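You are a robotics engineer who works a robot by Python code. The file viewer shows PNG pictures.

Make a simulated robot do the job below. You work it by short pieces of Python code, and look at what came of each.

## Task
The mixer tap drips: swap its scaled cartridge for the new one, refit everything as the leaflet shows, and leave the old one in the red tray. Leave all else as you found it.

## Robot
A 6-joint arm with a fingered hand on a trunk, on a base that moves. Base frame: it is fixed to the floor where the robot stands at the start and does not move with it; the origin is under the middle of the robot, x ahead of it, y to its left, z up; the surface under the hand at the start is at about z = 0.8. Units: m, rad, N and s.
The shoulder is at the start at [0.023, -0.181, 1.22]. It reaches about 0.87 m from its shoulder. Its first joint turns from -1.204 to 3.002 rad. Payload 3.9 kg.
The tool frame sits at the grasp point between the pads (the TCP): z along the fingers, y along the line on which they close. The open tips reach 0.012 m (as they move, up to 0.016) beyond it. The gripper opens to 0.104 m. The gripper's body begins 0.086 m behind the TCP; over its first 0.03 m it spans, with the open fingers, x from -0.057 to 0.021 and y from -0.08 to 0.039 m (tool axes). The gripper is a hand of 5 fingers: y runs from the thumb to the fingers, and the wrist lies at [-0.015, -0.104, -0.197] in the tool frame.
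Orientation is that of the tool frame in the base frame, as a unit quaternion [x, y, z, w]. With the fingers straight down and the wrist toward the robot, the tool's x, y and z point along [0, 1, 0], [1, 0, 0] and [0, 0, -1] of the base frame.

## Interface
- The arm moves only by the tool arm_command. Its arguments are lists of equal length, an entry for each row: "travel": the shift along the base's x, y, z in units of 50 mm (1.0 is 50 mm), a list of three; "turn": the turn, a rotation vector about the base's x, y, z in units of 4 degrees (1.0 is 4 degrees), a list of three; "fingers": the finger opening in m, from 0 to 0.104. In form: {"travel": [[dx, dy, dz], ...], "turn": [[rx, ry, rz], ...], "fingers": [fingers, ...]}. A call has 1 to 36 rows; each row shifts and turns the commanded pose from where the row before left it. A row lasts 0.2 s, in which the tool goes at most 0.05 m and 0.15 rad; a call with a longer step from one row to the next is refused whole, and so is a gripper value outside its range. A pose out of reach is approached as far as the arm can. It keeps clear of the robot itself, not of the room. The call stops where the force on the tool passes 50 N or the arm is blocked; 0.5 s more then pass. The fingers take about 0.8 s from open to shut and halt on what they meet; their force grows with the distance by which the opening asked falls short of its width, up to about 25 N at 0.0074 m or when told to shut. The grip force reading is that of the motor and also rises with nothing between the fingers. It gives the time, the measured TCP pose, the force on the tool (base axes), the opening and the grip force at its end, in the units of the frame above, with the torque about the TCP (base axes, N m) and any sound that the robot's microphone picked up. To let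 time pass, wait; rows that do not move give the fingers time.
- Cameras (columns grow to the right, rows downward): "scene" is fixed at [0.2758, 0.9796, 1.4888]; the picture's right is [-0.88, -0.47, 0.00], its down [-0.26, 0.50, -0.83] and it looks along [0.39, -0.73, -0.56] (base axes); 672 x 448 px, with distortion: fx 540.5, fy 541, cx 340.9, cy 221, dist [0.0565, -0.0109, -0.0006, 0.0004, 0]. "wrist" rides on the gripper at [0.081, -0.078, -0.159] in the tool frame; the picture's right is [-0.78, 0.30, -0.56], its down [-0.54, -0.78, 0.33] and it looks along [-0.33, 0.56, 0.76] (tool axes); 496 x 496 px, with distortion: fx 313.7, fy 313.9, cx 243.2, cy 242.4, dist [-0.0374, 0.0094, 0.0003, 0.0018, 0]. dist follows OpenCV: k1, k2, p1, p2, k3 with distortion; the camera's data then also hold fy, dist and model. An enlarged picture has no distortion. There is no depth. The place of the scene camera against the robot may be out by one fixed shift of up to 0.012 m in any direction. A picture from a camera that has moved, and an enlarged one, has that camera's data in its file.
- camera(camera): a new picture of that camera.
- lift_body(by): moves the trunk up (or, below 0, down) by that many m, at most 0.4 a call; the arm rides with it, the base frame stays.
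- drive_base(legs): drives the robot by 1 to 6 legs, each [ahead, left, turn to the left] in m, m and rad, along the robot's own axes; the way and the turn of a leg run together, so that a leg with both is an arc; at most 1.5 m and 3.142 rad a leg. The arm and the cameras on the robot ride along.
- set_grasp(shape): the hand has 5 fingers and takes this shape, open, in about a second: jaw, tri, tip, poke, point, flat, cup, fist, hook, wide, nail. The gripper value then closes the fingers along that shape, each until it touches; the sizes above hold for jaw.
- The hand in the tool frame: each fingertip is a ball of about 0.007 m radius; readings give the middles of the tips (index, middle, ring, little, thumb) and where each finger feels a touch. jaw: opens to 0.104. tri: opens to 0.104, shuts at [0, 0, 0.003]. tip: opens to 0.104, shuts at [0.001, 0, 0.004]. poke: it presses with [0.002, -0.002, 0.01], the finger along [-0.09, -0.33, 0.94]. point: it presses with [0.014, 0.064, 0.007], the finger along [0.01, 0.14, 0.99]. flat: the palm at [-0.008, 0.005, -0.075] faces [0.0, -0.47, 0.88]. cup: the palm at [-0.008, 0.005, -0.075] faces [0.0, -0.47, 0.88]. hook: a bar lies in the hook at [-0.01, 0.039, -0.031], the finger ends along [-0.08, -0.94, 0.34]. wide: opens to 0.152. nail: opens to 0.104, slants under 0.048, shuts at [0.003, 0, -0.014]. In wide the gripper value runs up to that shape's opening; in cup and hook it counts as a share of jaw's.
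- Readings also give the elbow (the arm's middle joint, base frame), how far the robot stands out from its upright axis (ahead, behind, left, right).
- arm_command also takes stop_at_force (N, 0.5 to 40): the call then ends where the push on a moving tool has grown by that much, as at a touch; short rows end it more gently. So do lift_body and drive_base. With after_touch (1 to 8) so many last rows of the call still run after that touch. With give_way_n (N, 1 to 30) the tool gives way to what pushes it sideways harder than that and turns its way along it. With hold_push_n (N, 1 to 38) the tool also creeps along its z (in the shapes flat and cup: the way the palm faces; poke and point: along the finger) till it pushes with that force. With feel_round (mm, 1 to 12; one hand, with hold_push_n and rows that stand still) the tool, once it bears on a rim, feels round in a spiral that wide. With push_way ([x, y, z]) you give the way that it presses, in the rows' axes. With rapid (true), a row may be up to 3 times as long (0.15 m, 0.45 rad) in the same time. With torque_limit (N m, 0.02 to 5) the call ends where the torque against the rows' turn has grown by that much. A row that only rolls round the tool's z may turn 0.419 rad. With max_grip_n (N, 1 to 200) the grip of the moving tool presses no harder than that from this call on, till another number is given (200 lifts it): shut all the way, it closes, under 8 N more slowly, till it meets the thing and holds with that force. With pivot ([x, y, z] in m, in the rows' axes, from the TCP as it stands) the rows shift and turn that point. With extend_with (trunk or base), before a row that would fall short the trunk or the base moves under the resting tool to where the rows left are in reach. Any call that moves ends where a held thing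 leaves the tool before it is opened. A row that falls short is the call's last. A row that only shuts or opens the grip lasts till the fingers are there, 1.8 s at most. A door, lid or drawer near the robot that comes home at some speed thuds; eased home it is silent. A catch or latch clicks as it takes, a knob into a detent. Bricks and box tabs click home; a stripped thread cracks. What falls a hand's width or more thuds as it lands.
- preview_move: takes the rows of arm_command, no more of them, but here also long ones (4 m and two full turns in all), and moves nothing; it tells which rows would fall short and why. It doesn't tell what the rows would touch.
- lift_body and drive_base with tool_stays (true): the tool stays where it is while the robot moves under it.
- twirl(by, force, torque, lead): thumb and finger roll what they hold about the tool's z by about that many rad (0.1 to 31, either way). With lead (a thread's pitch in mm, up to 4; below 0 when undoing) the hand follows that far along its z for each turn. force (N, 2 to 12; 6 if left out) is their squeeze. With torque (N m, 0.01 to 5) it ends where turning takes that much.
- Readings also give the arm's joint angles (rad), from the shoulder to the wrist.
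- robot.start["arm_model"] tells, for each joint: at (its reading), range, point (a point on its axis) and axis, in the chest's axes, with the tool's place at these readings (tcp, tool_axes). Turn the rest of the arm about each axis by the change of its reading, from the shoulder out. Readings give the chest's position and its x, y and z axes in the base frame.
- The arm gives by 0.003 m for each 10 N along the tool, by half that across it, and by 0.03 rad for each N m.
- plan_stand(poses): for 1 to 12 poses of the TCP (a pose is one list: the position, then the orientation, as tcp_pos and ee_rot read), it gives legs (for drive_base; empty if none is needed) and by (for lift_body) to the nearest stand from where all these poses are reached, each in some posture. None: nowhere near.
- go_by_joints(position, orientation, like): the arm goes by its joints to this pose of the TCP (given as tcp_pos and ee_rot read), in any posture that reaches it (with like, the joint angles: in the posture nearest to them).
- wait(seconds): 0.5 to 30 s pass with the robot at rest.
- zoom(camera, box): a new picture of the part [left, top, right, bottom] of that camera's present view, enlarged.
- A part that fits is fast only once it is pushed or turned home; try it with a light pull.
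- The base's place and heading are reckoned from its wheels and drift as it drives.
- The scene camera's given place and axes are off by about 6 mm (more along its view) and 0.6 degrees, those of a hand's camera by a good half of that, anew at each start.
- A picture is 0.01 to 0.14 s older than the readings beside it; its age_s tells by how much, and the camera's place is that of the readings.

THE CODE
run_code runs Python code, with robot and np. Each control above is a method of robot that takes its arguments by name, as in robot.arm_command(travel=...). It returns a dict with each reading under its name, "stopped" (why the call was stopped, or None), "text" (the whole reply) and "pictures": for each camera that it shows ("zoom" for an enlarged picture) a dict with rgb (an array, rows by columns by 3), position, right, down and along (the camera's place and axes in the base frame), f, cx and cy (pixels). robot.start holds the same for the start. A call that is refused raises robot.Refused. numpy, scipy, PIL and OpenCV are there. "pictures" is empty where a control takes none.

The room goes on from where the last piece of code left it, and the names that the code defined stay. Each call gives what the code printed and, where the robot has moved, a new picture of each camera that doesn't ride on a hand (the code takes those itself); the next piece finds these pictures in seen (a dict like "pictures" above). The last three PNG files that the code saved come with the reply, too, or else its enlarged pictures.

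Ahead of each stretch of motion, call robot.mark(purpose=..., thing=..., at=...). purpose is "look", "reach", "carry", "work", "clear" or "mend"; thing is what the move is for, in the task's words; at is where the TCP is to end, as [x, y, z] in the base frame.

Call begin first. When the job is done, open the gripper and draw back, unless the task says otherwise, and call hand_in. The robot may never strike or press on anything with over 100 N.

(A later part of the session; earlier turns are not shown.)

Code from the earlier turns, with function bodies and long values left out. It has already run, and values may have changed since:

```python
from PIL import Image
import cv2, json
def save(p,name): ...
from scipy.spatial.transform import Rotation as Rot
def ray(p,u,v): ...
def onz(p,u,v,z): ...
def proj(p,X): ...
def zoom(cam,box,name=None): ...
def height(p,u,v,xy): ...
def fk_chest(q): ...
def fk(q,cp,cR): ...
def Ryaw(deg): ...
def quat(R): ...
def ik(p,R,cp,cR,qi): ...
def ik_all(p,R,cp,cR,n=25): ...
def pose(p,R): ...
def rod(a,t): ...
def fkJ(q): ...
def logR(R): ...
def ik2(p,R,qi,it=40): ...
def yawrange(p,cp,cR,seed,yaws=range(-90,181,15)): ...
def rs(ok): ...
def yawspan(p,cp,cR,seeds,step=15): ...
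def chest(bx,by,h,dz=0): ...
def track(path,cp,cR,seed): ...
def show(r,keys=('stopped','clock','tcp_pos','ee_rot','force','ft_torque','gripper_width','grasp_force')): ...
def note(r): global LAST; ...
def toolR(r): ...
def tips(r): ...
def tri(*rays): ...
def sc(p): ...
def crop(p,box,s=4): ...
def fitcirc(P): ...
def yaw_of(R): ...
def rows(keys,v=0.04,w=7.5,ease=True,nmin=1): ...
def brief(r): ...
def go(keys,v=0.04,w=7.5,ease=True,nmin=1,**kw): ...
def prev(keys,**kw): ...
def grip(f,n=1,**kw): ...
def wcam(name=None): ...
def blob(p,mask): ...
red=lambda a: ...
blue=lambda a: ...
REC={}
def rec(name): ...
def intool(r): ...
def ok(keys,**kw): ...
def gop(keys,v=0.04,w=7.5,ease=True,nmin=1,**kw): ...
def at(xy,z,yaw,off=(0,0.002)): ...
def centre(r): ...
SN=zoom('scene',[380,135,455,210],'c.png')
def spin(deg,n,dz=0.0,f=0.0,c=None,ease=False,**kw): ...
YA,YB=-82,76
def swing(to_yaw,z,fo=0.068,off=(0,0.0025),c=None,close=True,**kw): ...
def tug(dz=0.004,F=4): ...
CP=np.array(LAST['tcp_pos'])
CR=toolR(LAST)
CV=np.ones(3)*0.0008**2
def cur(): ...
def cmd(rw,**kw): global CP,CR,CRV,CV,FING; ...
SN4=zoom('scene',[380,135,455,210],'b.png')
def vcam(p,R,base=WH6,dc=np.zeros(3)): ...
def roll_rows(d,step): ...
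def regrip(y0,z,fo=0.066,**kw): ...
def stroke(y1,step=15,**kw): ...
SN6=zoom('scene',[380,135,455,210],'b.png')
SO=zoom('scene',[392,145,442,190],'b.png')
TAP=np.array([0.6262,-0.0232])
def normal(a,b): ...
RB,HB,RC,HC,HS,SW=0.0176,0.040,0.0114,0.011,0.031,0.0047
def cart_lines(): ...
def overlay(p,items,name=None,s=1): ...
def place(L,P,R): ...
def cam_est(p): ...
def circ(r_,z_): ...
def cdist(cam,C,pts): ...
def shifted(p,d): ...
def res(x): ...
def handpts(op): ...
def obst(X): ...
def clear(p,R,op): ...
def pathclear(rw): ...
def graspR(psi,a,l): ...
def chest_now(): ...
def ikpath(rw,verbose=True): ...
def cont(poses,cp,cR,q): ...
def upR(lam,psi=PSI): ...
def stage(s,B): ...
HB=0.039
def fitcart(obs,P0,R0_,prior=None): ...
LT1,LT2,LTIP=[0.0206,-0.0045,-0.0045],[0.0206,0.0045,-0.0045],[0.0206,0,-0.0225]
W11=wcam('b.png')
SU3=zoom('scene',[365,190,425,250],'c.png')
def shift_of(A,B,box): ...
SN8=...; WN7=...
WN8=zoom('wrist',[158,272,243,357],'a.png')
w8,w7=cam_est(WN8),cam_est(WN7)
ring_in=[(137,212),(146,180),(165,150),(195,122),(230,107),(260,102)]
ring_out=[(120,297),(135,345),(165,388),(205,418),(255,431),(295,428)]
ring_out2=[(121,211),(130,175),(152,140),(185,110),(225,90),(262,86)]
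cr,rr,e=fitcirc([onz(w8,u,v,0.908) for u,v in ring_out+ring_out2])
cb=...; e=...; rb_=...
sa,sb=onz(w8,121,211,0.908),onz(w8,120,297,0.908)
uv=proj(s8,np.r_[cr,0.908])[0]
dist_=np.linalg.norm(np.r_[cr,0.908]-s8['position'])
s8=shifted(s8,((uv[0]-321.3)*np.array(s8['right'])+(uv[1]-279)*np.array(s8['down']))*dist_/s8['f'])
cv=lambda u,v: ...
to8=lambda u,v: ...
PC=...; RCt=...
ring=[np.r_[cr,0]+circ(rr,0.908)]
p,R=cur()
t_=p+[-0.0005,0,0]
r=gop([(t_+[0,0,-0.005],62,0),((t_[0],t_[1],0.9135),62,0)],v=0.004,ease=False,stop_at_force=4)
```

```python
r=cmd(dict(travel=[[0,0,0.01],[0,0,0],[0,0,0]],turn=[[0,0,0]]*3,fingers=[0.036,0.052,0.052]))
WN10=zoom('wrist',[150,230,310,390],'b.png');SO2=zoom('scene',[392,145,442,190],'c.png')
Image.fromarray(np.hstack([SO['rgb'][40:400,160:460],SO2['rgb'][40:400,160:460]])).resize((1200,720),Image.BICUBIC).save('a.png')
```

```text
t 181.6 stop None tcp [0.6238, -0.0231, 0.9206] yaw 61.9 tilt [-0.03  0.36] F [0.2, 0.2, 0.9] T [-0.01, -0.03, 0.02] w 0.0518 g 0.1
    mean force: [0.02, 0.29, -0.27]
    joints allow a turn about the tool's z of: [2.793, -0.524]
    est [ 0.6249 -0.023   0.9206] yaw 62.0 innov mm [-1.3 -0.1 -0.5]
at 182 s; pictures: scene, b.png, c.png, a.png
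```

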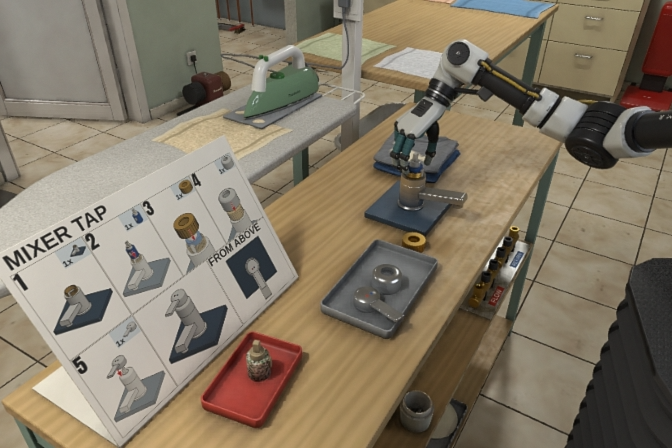

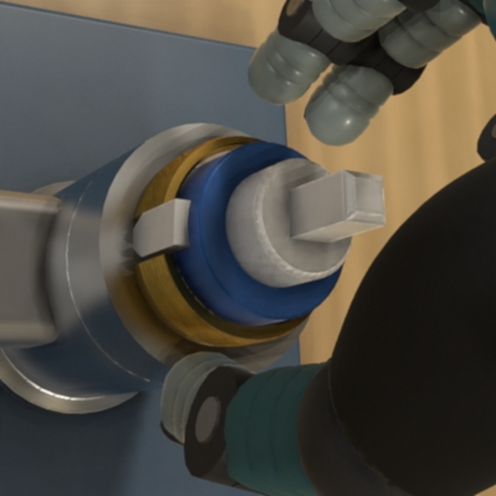

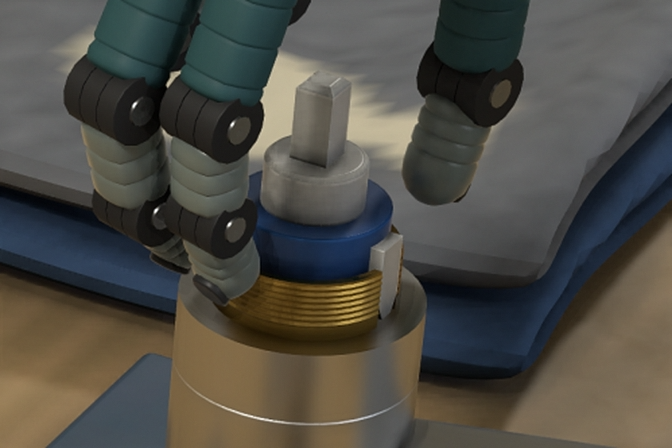

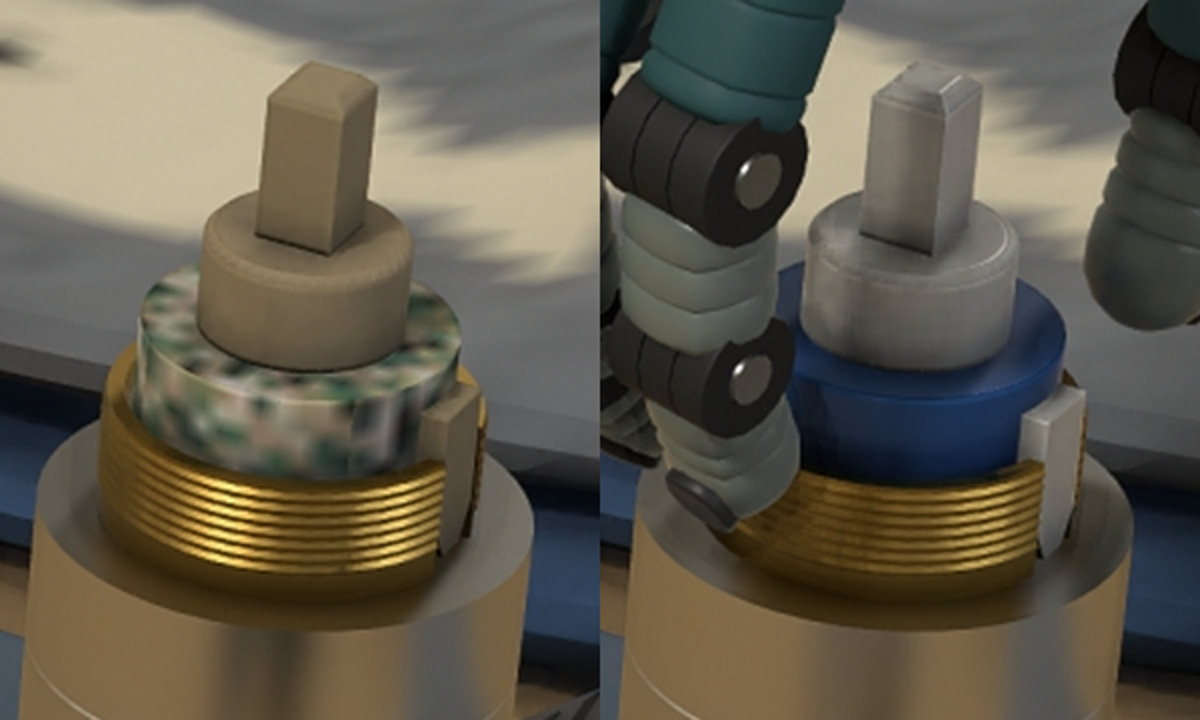

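```python
w11=vcam((0.6288,0.1039,0.9123),Ryaw(9),W11)
NUT=onz(w11,128.5,393,0.8215)[:2];print(NUT,onz(sc(SU3),477,365,0.8215))
p,R=cur()
robot.mark(purpose='reach',thing='brass nut',at=[float(NUT[0]),float(NUT[1]),0.816])
r=gop([(p+[0,0,0.04],60,0.058),((0.612,0.02,0.975),48,0.066),((0.575,0.095,0.92),14,0.068),((*NUT,0.86),5,0.068),((*NUT,0.8162),5,0.066)])
WT1=zoom('wrist',[160,220,320,380],'b.png');save(REC['nut_rest']['z'],'a.png');SZ=zoom('scene',[380,205,445,270],'c.png')
```

```text
[0.5642 0.1086] [0.5685 0.1063 0.8215]
t 184.3 stop None tcp [0.5639, 0.1086, 0.8155] yaw 4.9 tilt [-0.08 -0.08] F [-0.1, 0.3, 0.0] T [-0.02, 0.02, 0.02] w 0.0672 g 0.1
    joints allow a turn about the tool's z of: [1.745, -1.92]
    est [0.5641 0.1086 0.8159] yaw 5.0 innov mm [-0.3 -0.  -0.7]
at 184 s; pictures: scene, b.png, a.png, c.png
```

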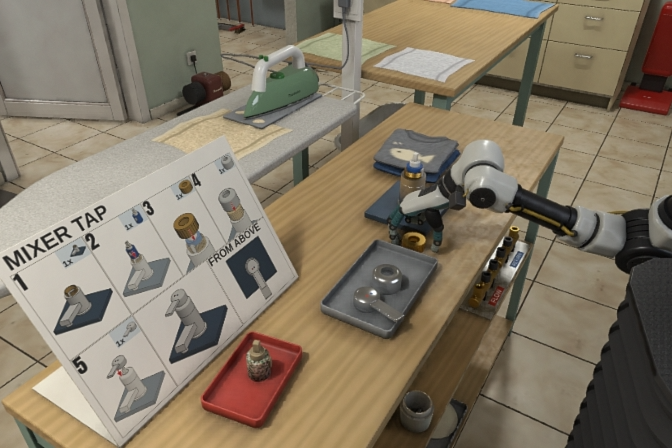

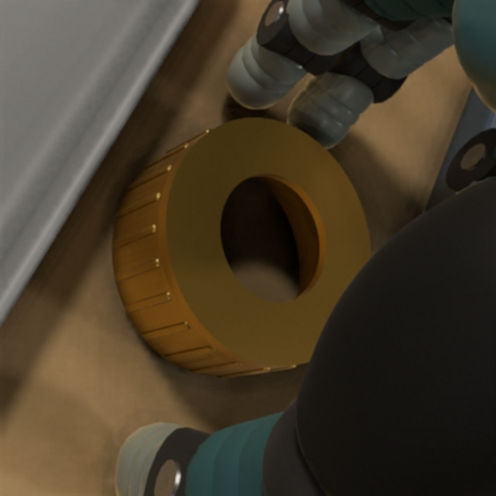

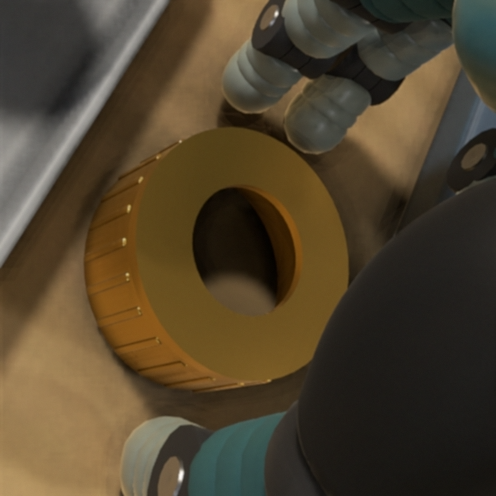

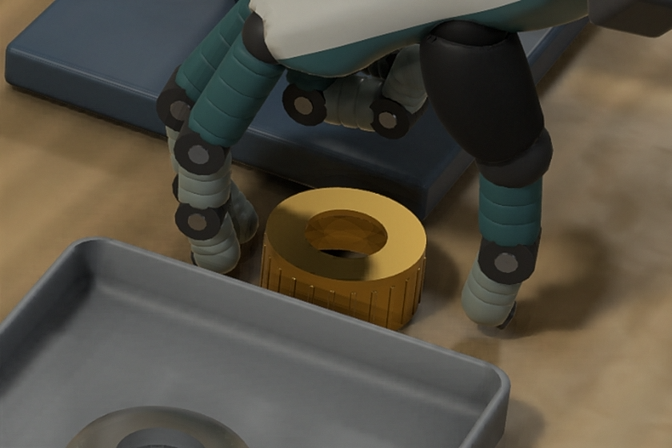

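```python
def tool_xy(base,u,v,zt):
    """where a pixel's ray meets the tool-frame plane z=zt"""
    c=vcam(np.zeros(3),np.eye(3),base);o,d=ray(c,u,v);return o+d*(zt-o[2])/d[2]
a=tool_xy(WT1,271,239,-0.0058);b=tool_xy(WT1,247,251,-0.0062);print(a,b)
d=CR@np.array([a[0]-0.0005,a[1]+0.0003,0]);print(d)
r=cmd(dict(travel=[(d/0.05).tolist()]+[[0,0,0]]*3,turn=[[0,0,0]]*4,fingers=[0.057,0.0,0.0,0.0]),max_grip_n=12);print(centre(r),r['fingertips'])
WT2=zoom('wrist',[160,220,320,380],'b.png')
```

```text
[-0.0008  0.0022 -0.0058] [ 0.0036 -0.0029 -0.0062]
[ 0.0026 -0.0011 -0.    ]
t 186.5 stop None tcp [0.5653, 0.1067, 0.8151] yaw 4.9 tilt [-0.15 -0.17] F [0.0, -0.2, -0.3] T [0.02, -0.03, -0.01] w 0.0388 g 11.6
    mean force: [0.13, 0.15, 0.04]
    touch: [[0.008, 0.0199, 0.0043], [-0.0066, 0.02, 0.0048], -, -, [0.0003, -0.0263, 0.003]]
    joints allow a turn about the tool's z of: [1.92, -1.92]
    est [0.5665 0.1074 0.8157] yaw 5.0 innov mm [-1.4 -0.8 -0.8]
(array([0.5631, 0.1046, 0.8121]), array([-0.0019, -0.0024]), np.float64(0.0286)) [[0.0079, 0.0245, 0.004], [-0.0096, 0.0252, 0.0039], [-0.0251, -0.0058, -0.0623], [-0.0357, -0.0072, -0.0683], [-0.0002, -0.031, 0.0027]]
at 187 s; pictures: scene, b.png
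```

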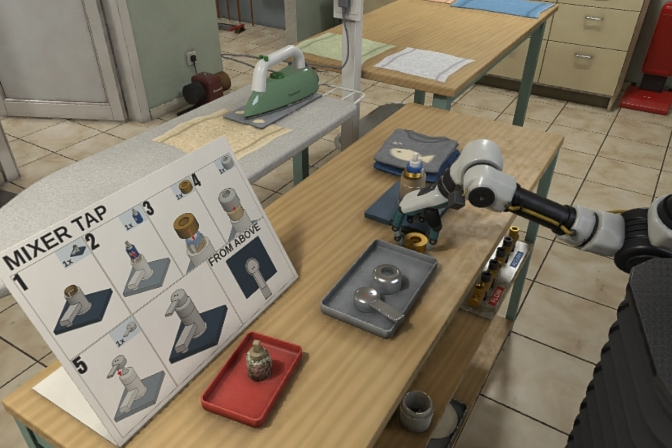

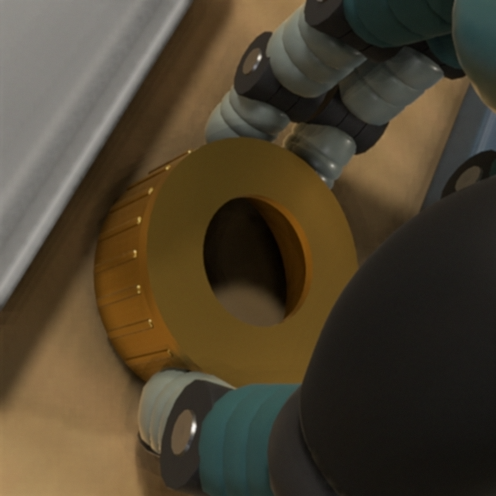

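```python
nt=tool_xy(WT2,258,261,-0.0058);print(nt)
def tap_cam(yaw): return TAP+(Ryaw(yaw)@np.array([0.002,-0.0015,0]))[:2]
p,R=cur();YB=74
tg=lambda z:at(tap_cam(YB),z,YB,nt[:2])
robot.mark(purpose='carry',thing='brass nut onto the tap',at=[float(v) for v in tg(0.919)])
r=gop([(p+[0,0,0.04],5,0),((0.58,0.09,0.94),25,0),((0.612,0.015,0.985),62,0),(tg(0.978),YB,0),(tg(0.952),YB,0)],v=0.035,w=7)
print(centre(r))
WT3=zoom('wrist',[160,220,320,380],'b.png');SN10=zoom('scene',[388,135,444,190],'c.png')
```

```text
[ 0.0004 -0.0034 -0.0058]
t 190.6 stop None tcp [0.6251, -0.0204, 0.9521] yaw 73.8 tilt [-0.02 -0.11] F [-0.5, 0.2, -0.4] T [0.0, 0.01, 0.02] w 0.0388 g 11.6
    touch: [[0.0074, 0.0193, 0.0035], [-0.0074, 0.0196, 0.0037], -, -, [0.0007, -0.0266, 0.0033]]
    joints allow a turn about the tool's z of: [2.793, -0.175]
    est [ 0.6252 -0.0209  0.9521] yaw 74.0 innov mm [-0.   0.5  0.2]
(array([ 0.6263, -0.0233,  0.9491]), array([-0.0019, -0.0024]), np.float64(0.0286))
at 191 s; pictures: scene, b.png, c.png
```

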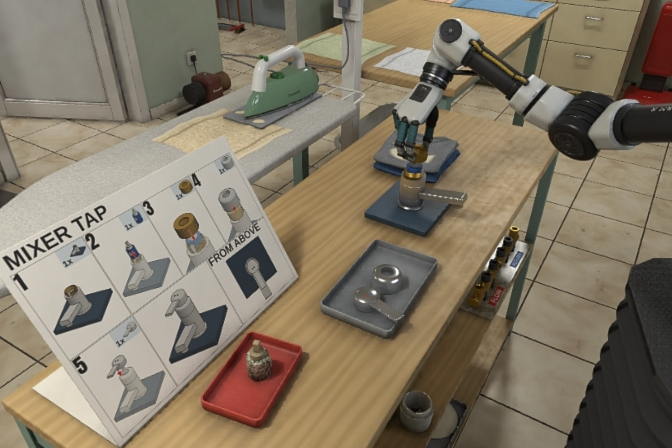

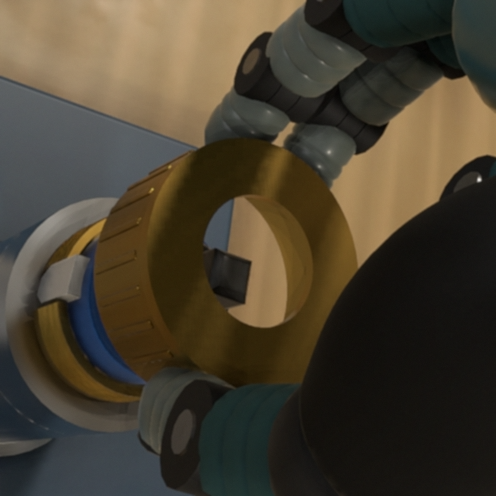

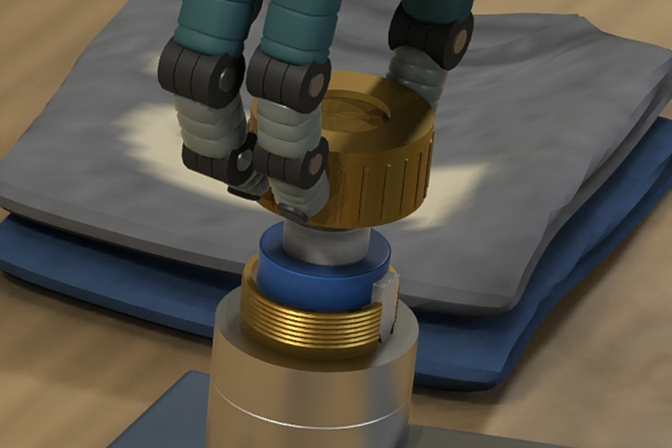

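```python
w3=cam_est(WT3)
zt=CP[2]+0.0058
cn,rn,_=fitcirc([onz(w3,u,v,zt) for u,v in [(248,139),(195,155),(160,200),(147,255),(158,320),(195,370),(300,160),(338,205),(356,255)]]);print('nut',cn,rn,zt)
print('stem',onz(w3,231,277,0.9475))
print('body',fitcirc([onz(w3,u,v,0.8955) for u,v in [(105,198),(62,208),(25,245),(7,305),(20,365),(55,410),(110,432)]])[:2])
for uv,z_ in [((321.3,279),0.908),((343,111),zt),((339,180),zt-0.021)]: print(height(s8,*uv,cr), onz(s8,*uv,z_))
```

```text
nut [ 0.6244 -0.0245] 0.0247760511264652 0.9578504975814256
stem [ 0.6243 -0.0253  0.9475]
body (array([ 0.6246, -0.0242]), np.float64(0.027827528934884584))
[ 0.6238 -0.0247  0.908 ] [ 0.6238 -0.0247  0.908 ]
[ 0.622  -0.0253  0.9585] [ 0.6224 -0.0265  0.9579]
[ 0.6215 -0.0255  0.9382] [ 0.6223 -0.0279  0.9369]
at 191 s; pictures: none, as the robot has not moved
```

```python
p,R=cur();t_=p+[0.001,0.0002,0]
r=gop([(t_+[0,0,-0.006],YB,0),((t_[0],t_[1],0.912),YB,0)],v=0.004,ease=False,stop_at_force=3.5)
print(centre(r))
WT4=zoom('wrist',[160,220,320,380],'b.png');SN11=zoom('scene',[380,135,455,210],'c.png')
Image.fromarray(np.hstack([cv2.resize(p_['rgb'][130:300,290:400],None,fx=3,fy=3,interpolation=cv2.INTER_CUBIC) for p_ in (SN,SN4,SN6,SN11)])).save('a.png')
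```

```text
t 193.4 stop stopped in row 11: the force on the tool changed by as much as was asked; the commanded pose now lies on the row's line, as far along as the tool got tcp [0.6267, -0.0218, 0.9188] yaw 73.7 tilt [-0.02 -0.11] F [0.2, 0.6, -0.2] T [0.01, -0.01, -0.04] w 0.0385 g 11.6
    touch: [[0.0083, 0.0199, 0.004], [-0.006, 0.0214, 0.0031], -, -, [-0.0004, -0.0252, 0.0026]]
    joints allow a turn about the tool's z of: [3.142, -0.349]
    stopped in row 11: the force on the tool changed by as much as was asked; the commanded pose now lies on the row's line, as far along as the tool got
    est [ 0.6267 -0.0209  0.9188] yaw 73.9 innov mm [ 0.5 -1.2  6.9]
(array([ 0.6258, -0.0239,  0.9158]), array([ 0.0003, -0.0022]), np.float64(0.0288))
at 193 s; pictures: scene, b.png, c.png, a.png
```

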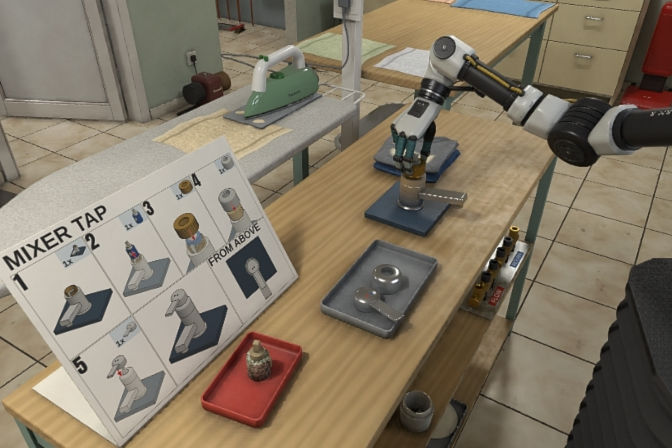

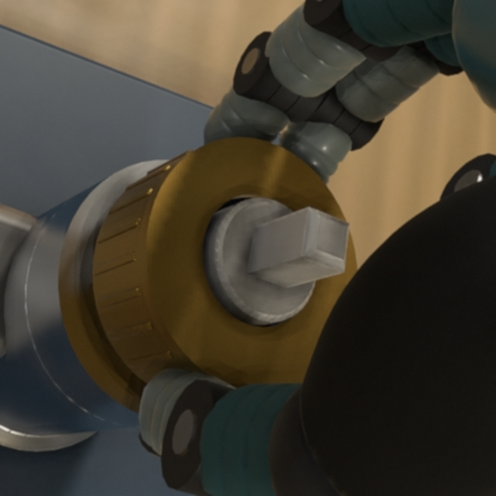

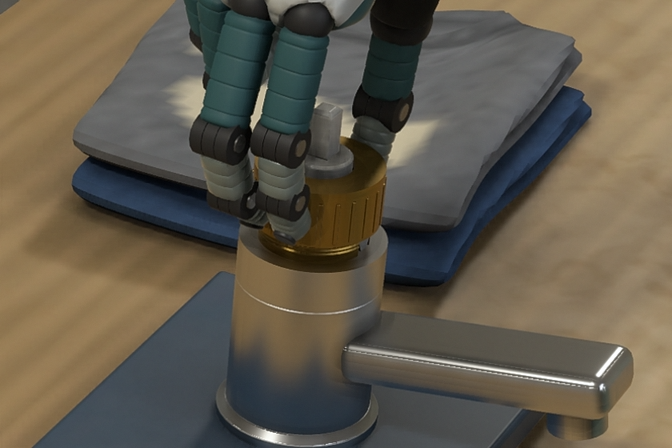

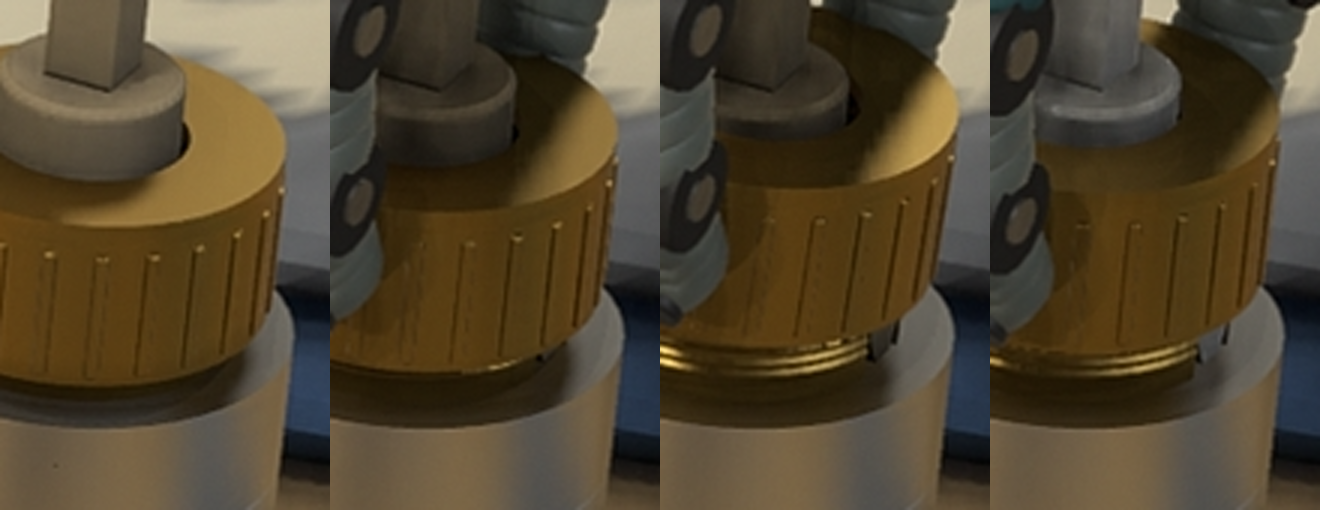

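```python
robot.mark(purpose='work',thing='brass nut: screw on',at=[0.626,-0.0255,0.917])
r=spin(YA-YB,20,dz=-0.0006,c=TAP,ease=True,torque_limit=0.25,hold_push_n=4);print(centre(r))
TIN=YB-yaw_of(CR)
WT5=zoom('wrist',[160,220,320,380],'b.png');SN12=zoom('scene',[380,135,455,210],'c.png')
def strip(*ps): Image.fromarray(np.hstack([cv2.resize(p_['rgb'][130:300,290:400],None,fx=3,fy=3,interpolation=cv2.INTER_CUBIC) for p_ in ps])).save('a.png')
strip(SN,SN11,SN12)
```

```text
t 197.8 stop None tcp [0.628, -0.0239, 0.918] yaw -81.9 tilt [0.11 0.12] F [-0.2, 0.9, 3.5] T [0.03, -0.02, 0.03] w 0.0392 g 11.8
    touch: [[0.0071, 0.0196, 0.0035], [-0.007, 0.0199, 0.0039], -, -, [0.0004, -0.0258, 0.0035]]
    joints allow a turn about the tool's z of: [0.349, -2.967]
    est [ 0.628 -0.024  0.917] yaw -81.9 innov mm [ 1.3  1.5 -1.3]
(array([ 0.6294, -0.021 ,  0.915 ]), array([ 0.0018, -0.0027]), np.float64(0.0284))
at 198 s; pictures: scene, b.png, c.png, a.png
```

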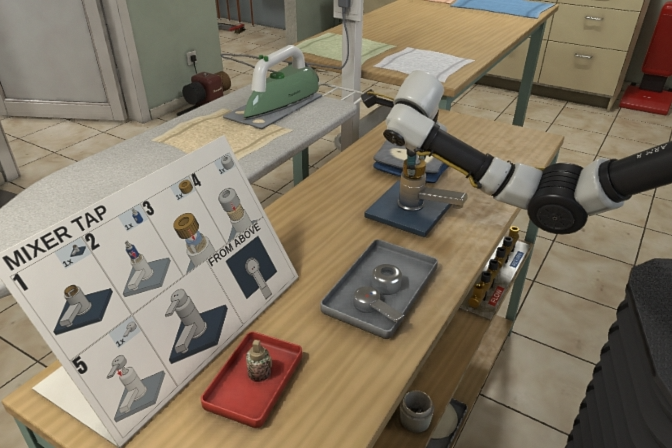

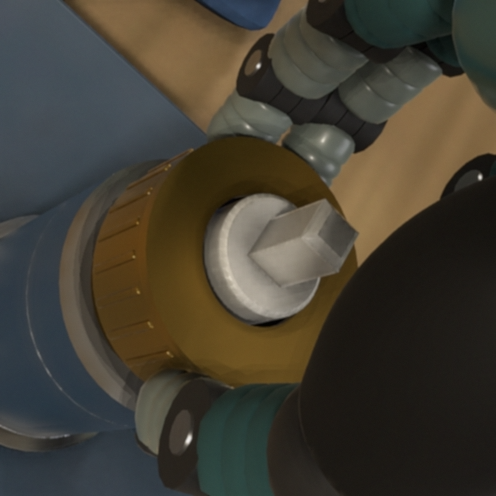

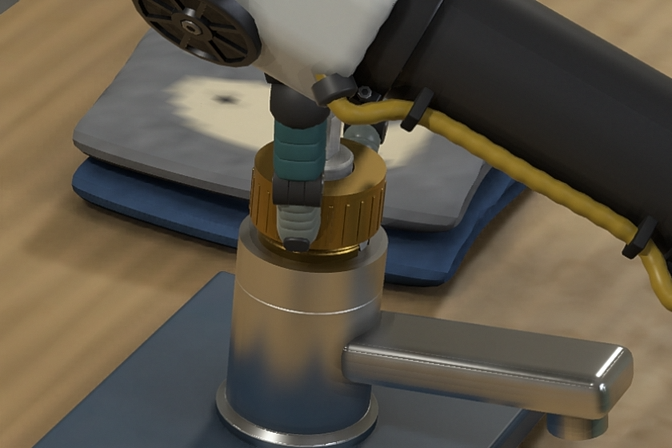

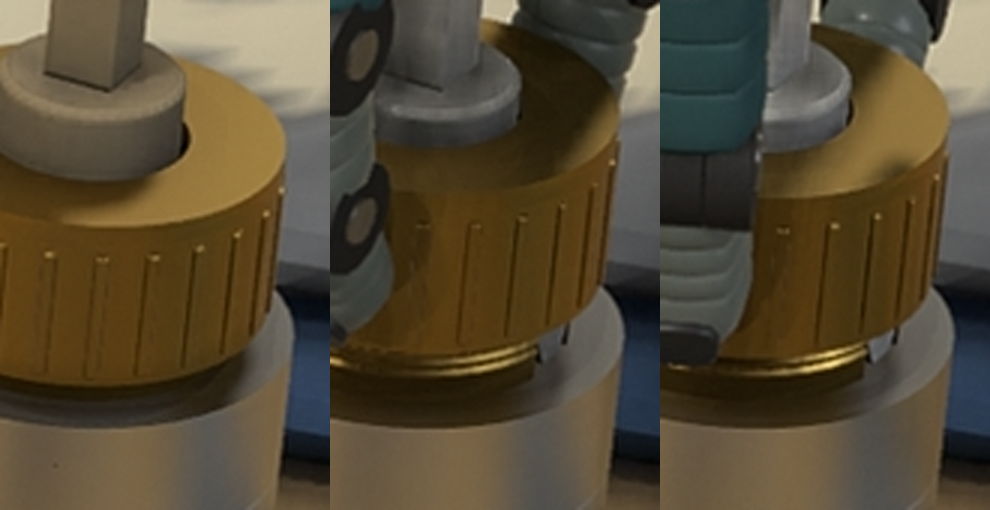

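```python
CP[:2]=(0.6271,-0.025);CV[:2]=0.0006**2
YB=76
robot.mark(purpose='work',thing='brass nut: screw on',at=[0.626,-0.023,0.915])
for k in range(4):
    r=regrip(YB,0.9165-0.0006*k)
    if r['stopped']: break
    r=stroke(YA,torque_limit=0.22);TIN+=YB-yaw_of(CR)
    if r['stopped']: break
print(TIN)
SN13=zoom('scene',[380,135,455,210],'c.png');strip(SN,SN12,SN13)
```

```text
t 203.6 stop None tcp [0.6259, -0.0231, 0.9154] yaw 76.1 tilt [0.14 0.21] F [-0.3, 0.9, 0.0] T [0.08, -0.03, 0.01] w 0.0406 g 12.0
    touch: [[0.0057, 0.0235, 0.0047], [-0.0068, 0.0232, 0.0039], -, -, [0.0001, -0.0233, 0.0033]]
    joints allow a turn about the tool's z of: [3.142, -0.349]
    est [ 0.6261 -0.0232  0.9158] yaw 76.1 innov mm [-0.3 -0.  -1.1]
t 206.5 stop None tcp [0.6256, -0.0235, 0.9156] yaw -82.4 tilt [-0.22 -0.13] F [2.1, 1.8, 0.1] T [0.0, 0.04, 0.07] w 0.0394 g 12.0
    touch: [[0.0082, 0.0228, 0.0035], [-0.0056, 0.0217, 0.0034], -, -, [0.0011, -0.0229, 0.0034]]
    joints allow a turn about the tool's z of: [0.349, -2.967]
    est [ 0.6259 -0.0234  0.9157] yaw -82.1 innov mm [-0.8 -0.6 -0.2]
t 211.5 stop None tcp [0.6265, -0.0239, 0.9172] yaw 75.7 tilt [0.01 0.11] F [-0.3, 0.1, 0.2] T [-0.02, -0.04, -0.02] w 0.039 g 12.2
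    touch: [[0.0079, 0.022, 0.0041], [-0.0077, 0.0219, 0.0045], -, -, [-0.0003, -0.0231, 0.0027]]
    joints allow a turn about the tool's z of: [3.142, -0.349]
    est [ 0.6263 -0.0234  0.9163] yaw 75.9 innov mm [ 0.3 -0.7  1.2]
t 214.3 stop None tcp [0.6265, -0.0235, 0.915] yaw -82.0 tilt [-0.01  0.11] F [1.4, -0.4, -0.3] T [-0.05, -0.01, 0.04] w 0.039 g 11.5
    touch: [[0.0078, 0.022, 0.0039], [-0.0086, 0.0223, 0.0037], -, -, [0.0003, -0.0248, 0.0031]]
    joints allow a turn about the tool's z of: [0.349, -2.967]
    est [ 0.6263 -0.0234  0.916 ] yaw -82.0 innov mm [ 0.  -0.1 -1.2]
t 219.0 stop None tcp [0.6261, -0.0233, 0.9143] yaw 75.9 tilt [0.03 0.23] F [-0.6, 0.5, 0.2] T [0.02, -0.02, 0.03] w 0.0417 g 11.8
    touch: [[0.0088, 0.0214, 0.0039], [-0.0086, 0.0224, 0.0045], -, -, [-0.0002, -0.0244, 0.0029]]
    joints allow a turn about the tool's z of: [3.142, -0.349]
    est [ 0.6262 -0.0232  0.9151] yaw 76.0 innov mm [-0.  -0.2 -1.1]
t 221.8 stop None tcp [0.6264, -0.0217, 0.9146] yaw -82.2 tilt [0.22 0.13] F [7.3, -1.1, -0.9] T [-0.02, 0.04, 0.07] w 0.0398 g 11.9
    touch: [[0.0081, 0.0219, 0.0046], [-0.007, 0.022, 0.0044], -, -, [-0.0002, -0.0237, 0.0033]]
    joints allow a turn about the tool's z of: [0.349, -2.967]
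    est [ 0.6262 -0.023   0.915 ] yaw -82.0 innov mm [-0.9  1.7 -0.2]
t 227.0 stop None tcp [0.6275, -0.023, 0.9156] yaw 75.9 tilt [0.01 0.11] F [0.0, -0.1, 0.9] T [0.08, -0.01, -0.03] w 0.0407 g 12.2
    touch: [[0.0077, 0.0231, 0.0038], [-0.0068, 0.0218, 0.0029], -, -, [0.0011, -0.022, 0.0025]]
    joints allow a turn about the tool's z of: [3.142, -0.349]
    est [ 0.6264 -0.0232  0.9148] yaw 76.0 innov mm [1.3 0.2 0.6]
t 229.8 stop None tcp [0.6253, -0.0234, 0.9143] yaw -82.0 tilt [-0.02  0.34] F [-1.2, -2.3, 0.6] T [-0.04, -0.01, 0.01] w 0.0392 g 10.4
    touch: [[0.0082, 0.0228, 0.0038], [-0.0075, 0.0217, 0.0025], -, -, [0.0013, -0.0235, 0.003]]
    joints allow a turn about the tool's z of: [0.349, -2.967]
    est [ 0.6263 -0.0232  0.9147] yaw -82.0 innov mm [-1.   0.1 -0.7]
788.0350622524007
at 230 s; pictures: scene, c.png, a.png
```

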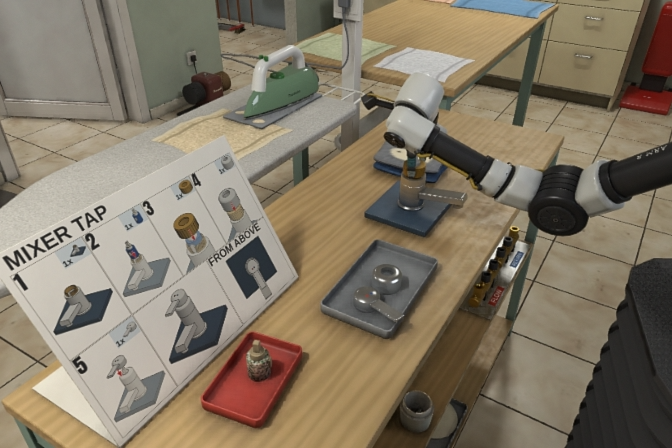

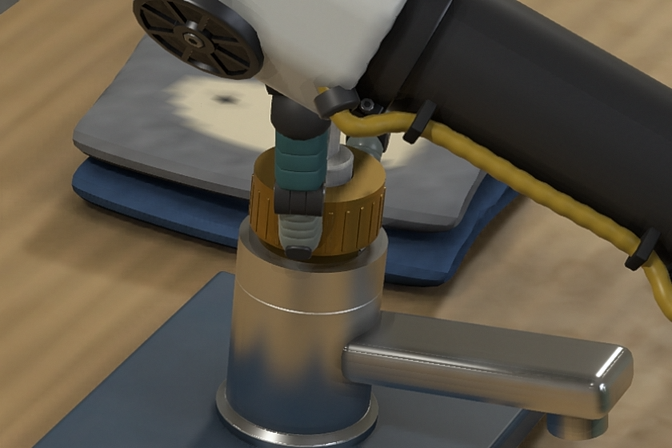

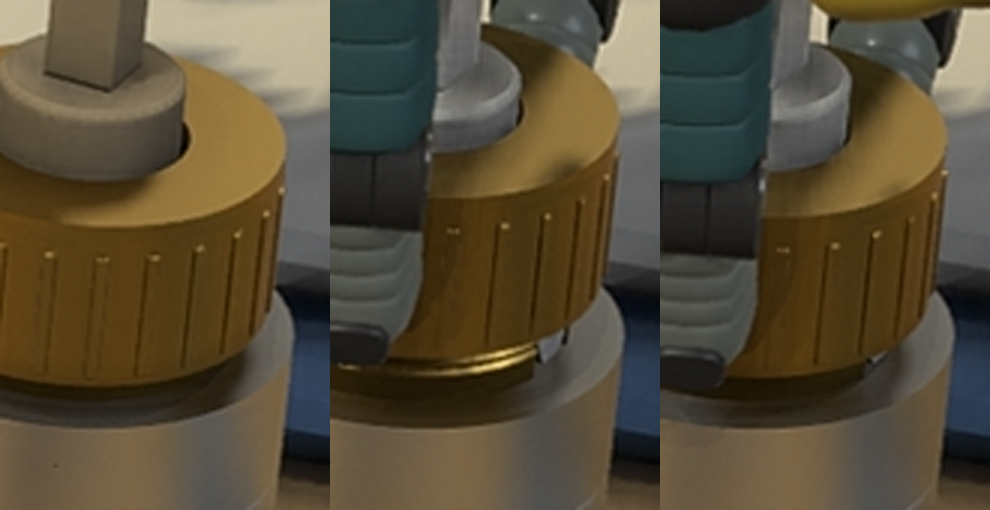

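```python
r=regrip(YB,0.9142)
r=stroke(YA,step=12,torque_limit=0.22);TIN+=YB-yaw_of(CR);print(TIN)
if r['stopped'] is None:
    r=regrip(YB,0.9138,max_grip_n=15)
    r=stroke(YA,step=6,torque_limit=0.25);TIN+=YB-yaw_of(CR);print(TIN)
WT6=zoom('wrist',[160,220,320,380],'b.png');SN14=zoom('scene',[380,135,455,210],'c.png');strip(SN,SN13,SN14)
```

```text
t 234.8 stop None tcp [0.626, -0.0236, 0.9142] yaw 75.8 tilt [0.14 0.21] F [0.1, 1.4, -0.1] T [0.07, -0.04, -0.01] w 0.0384 g 8.2
    touch: [[0.0066, 0.0232, 0.0032], [-0.0068, 0.0224, 0.0038], -, -, [-0.0005, -0.0229, 0.0026]]
    joints allow a turn about the tool's z of: [3.142, -0.349]
    est [ 0.6262 -0.0233  0.9142] yaw 76.0 innov mm [-0.2 -0.6  0. ]
t 238.3 stop None tcp [0.6256, -0.0237, 0.9138] yaw -82.3 tilt [-0.09 -0.35] F [5.8, -1.9, 1.1] T [0.05, 0.03, 0.05] w 0.0395 g 11.7
    touch: [[0.0074, 0.0227, 0.0044], [-0.0066, 0.0234, 0.0038], -, -, [0.0016, -0.0224, 0.003]]
    joints allow a turn about the tool's z of: [0.349, -2.967]
    est [ 0.6261 -0.0233  0.9141] yaw -82.0 innov mm [-1.4 -0.1 -0.7]
946.0779079658005
t 243.7 stop None tcp [0.6258, -0.024, 0.9135] yaw 76.1 tilt [0.14 0.21] F [0.2, 1.6, -0.5] T [0.02, 0.0, -0.02] w 0.0392 g 15.2
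    touch: [[0.0071, 0.0226, 0.004], [-0.0079, 0.0236, 0.0034], -, -, [-0.0001, -0.0234, 0.003]]
    joints allow a turn about the tool's z of: [3.142, -0.349]
    est [ 0.6261 -0.0233  0.9138] yaw 76.0 innov mm [-0.4 -1.  -0.1]
t 249.8 stop None tcp [0.6275, -0.0219, 0.9123] yaw -81.6 tilt [0.11 0.12] F [4.5, 0.6, 0.8] T [-0.01, -0.01, 0.13] w 0.0384 g 15.2
    touch: [[0.0081, 0.022, 0.0042], [-0.0083, 0.0238, 0.0043], -, -, [-0.0002, -0.0229, 0.0029]]
    joints allow a turn about the tool's z of: [0.349, -2.967]
    est [ 0.6262 -0.0231  0.9135] yaw -82.0 innov mm [ 0.7  1.4 -1.7]
1104.030025023995
at 250 s; pictures: scene, b.png, c.png, a.png
```

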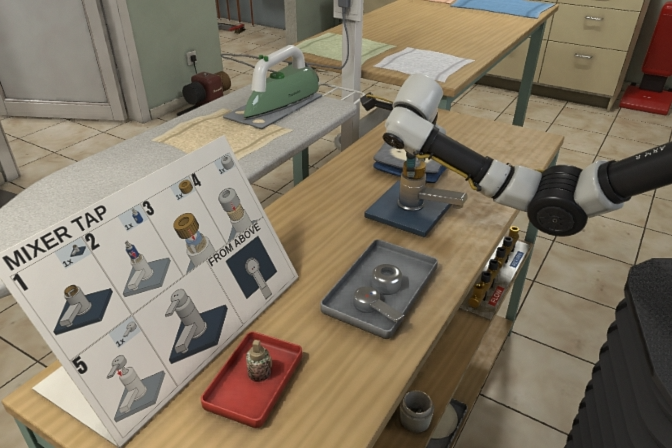

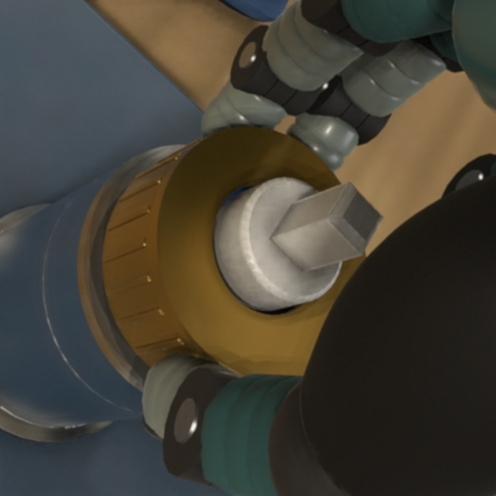

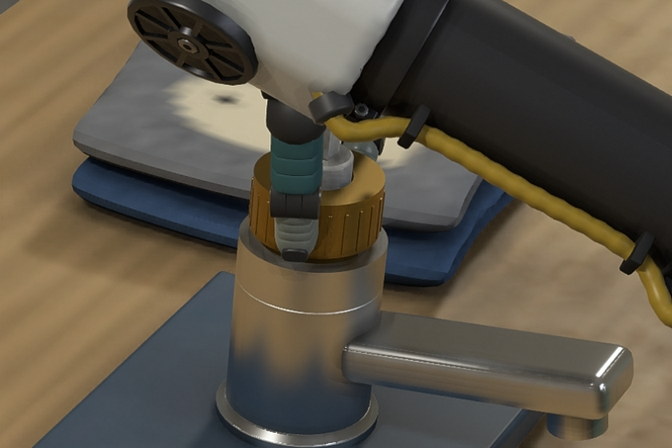

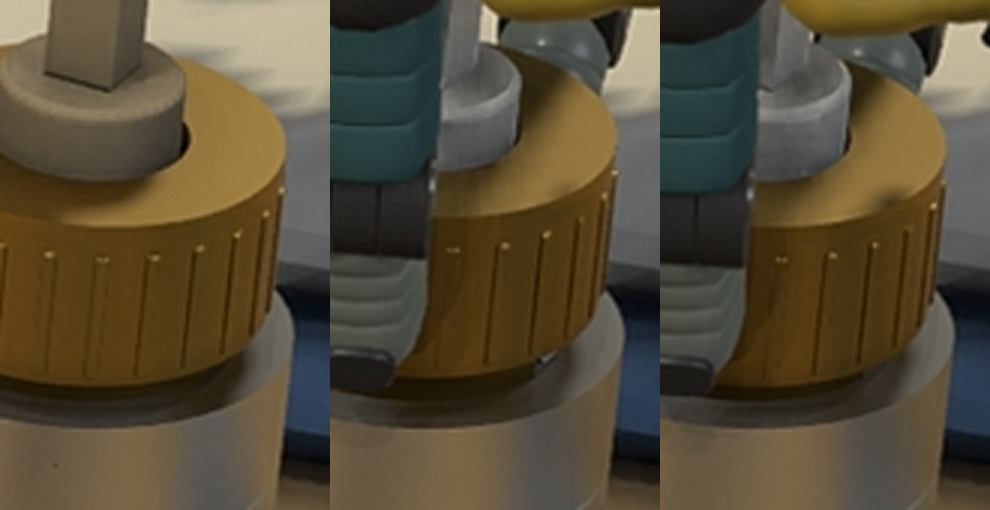

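```python
robot.mark(purpose='work',thing='brass nut: tighten',at=[0.626,-0.023,0.9135])
r=cmd(dict(travel=[[0,0,0]]*6,turn=[[0,0,-0.6]]*6,fingers=[0.0]*6),torque_limit=0.22,max_grip_n=18)
WT7=zoom('wrist',[160,220,320,380],'b.png');SN15=zoom('scene',[380,135,455,210]);strip(SN,SN14,SN15)
```

```text
t 251.2 stop None tcp [0.6272, -0.0231, 0.913] yaw -95.7 tilt [ 0.23 -0.01] F [5.4, 0.3, 0.1] T [0.03, -0.03, 0.23] w 0.037 g 18.1
    touch: [[0.0084, 0.0209, 0.0035], [-0.0083, 0.0233, 0.0039], -, -, [-0.0014, -0.0236, 0.0026]]
    joints allow a turn about the tool's z of: [0.175, -3.316]
    est [ 0.6262 -0.0231  0.9134] yaw -96.3 innov mm [ 0.2 -0.  -0.6]
at 251 s; pictures: scene, b.png, a.png
```

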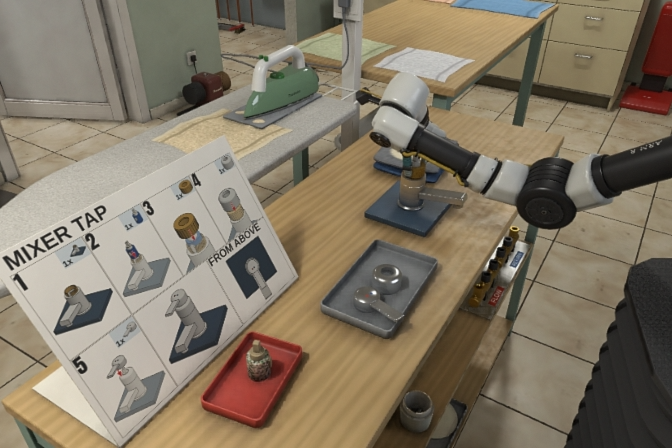

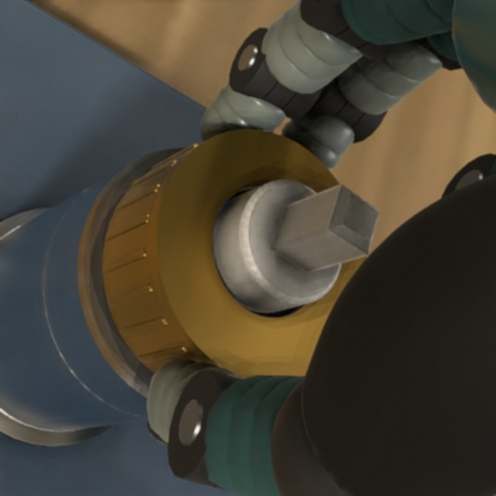

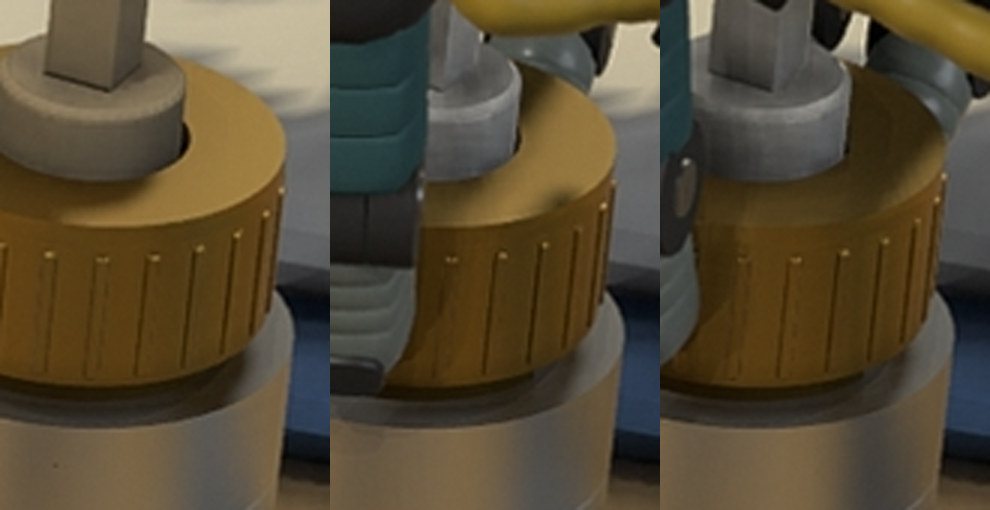

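```python
r=cmd(dict(travel=[[0,0,0]]*4,turn=[[0,0,-0.45]]*4,fingers=[0.0]*4),torque_limit=0.15,max_grip_n=22)
WT8=zoom('wrist',[160,220,320,380],'b.png');SN16=zoom('scene',[380,135,455,210]);strip(SN,SN15,SN16)
```

```text
t 252.3 stop None tcp [0.6272, -0.0233, 0.9128] yaw -102.5 tilt [0.13 0.1 ] F [6.0, 0.0, 0.5] T [-0.01, -0.01, 0.39] w 0.0361 g 21.8
    touch: [[0.0084, 0.021, 0.0041], [-0.0069, 0.0226, 0.0039], -, -, [-0.0008, -0.0233, 0.003]]
    joints allow a turn about the tool's z of: [0.0, -3.491]
    est [ 0.6262 -0.0232  0.9133] yaw -103.4 innov mm [ 0.1 -0.2 -0.8]
at 252 s; pictures: scene, b.png, a.png
```

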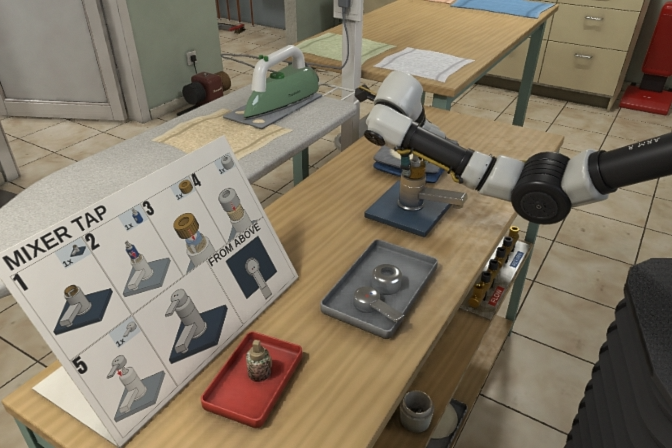

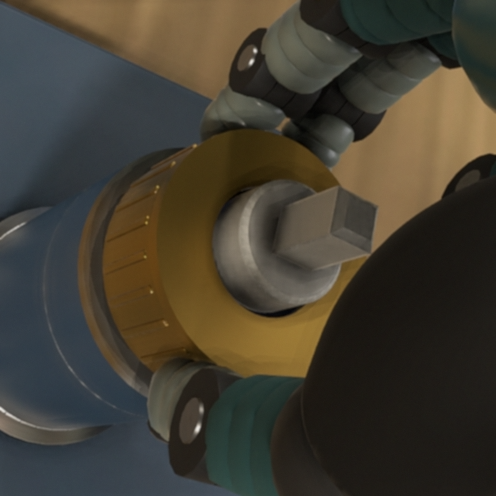

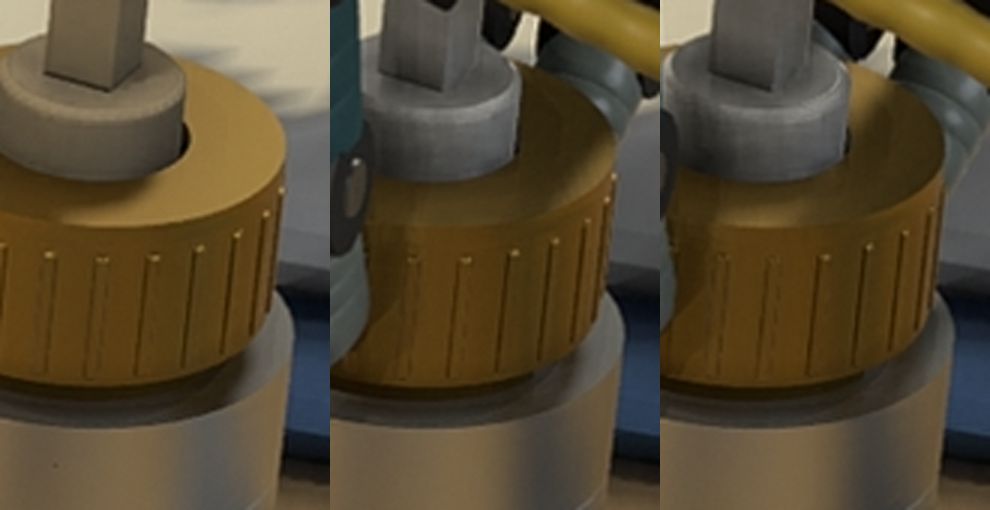

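```python
p,R=cur()
robot.mark(purpose='clear',thing='brass nut on the tap',at=[0.626,-0.023,0.975])
r=grip(0.066)
SH=np.array([0.5662,0.2468])
robot.mark(purpose='reach',thing='shroud',at=[0.565,0.2465,0.8215])
K=[(p+[0,0,0.045],-88,0.068),((0.618,0.03,0.985),-55,0.072),((0.585,0.17,0.95),-5,0.074),((*SH,0.875),8,0.074),((*SH,0.8215),8,0.072)]
r=gop(K,w=8)
WS1=zoom('wrist',[160,220,320,380],'b.png');save(REC['shroud_rest']['z'],'a.png');SZ=zoom('scene',[340,230,430,320],'c.png')
```

```text
t 254.2 stop None tcp [0.6268, -0.0232, 0.9132] yaw -102.6 tilt [0.13 0.1 ] F [-0.3, -0.2, -0.5] T [-0.02, 0.03, 0.01] w 0.0666 g 0.0
    mean force: [1.06, -0.29, -0.77]
    joints allow a turn about the tool's z of: [0.0, -3.316]
    est [ 0.6263 -0.0232  0.9133] yaw -103.3 innov mm [ 0.6 -0.   0. ]
t 259.1 stop None tcp [0.5655, 0.2469, 0.8219] yaw 7.9 tilt [-0.08 -0.09] F [-0.1, 1.2, -0.5] T [-0.02, 0.02, 0.02] w 0.0727 g 0.0
    joints allow a turn about the tool's z of: [0.175, -1.745]
    est [0.5661 0.2468 0.8216] yaw 8.0 innov mm [-0.7 -0.1  0.6]
at 259 s; pictures: scene, b.png, a.png, c.png
```

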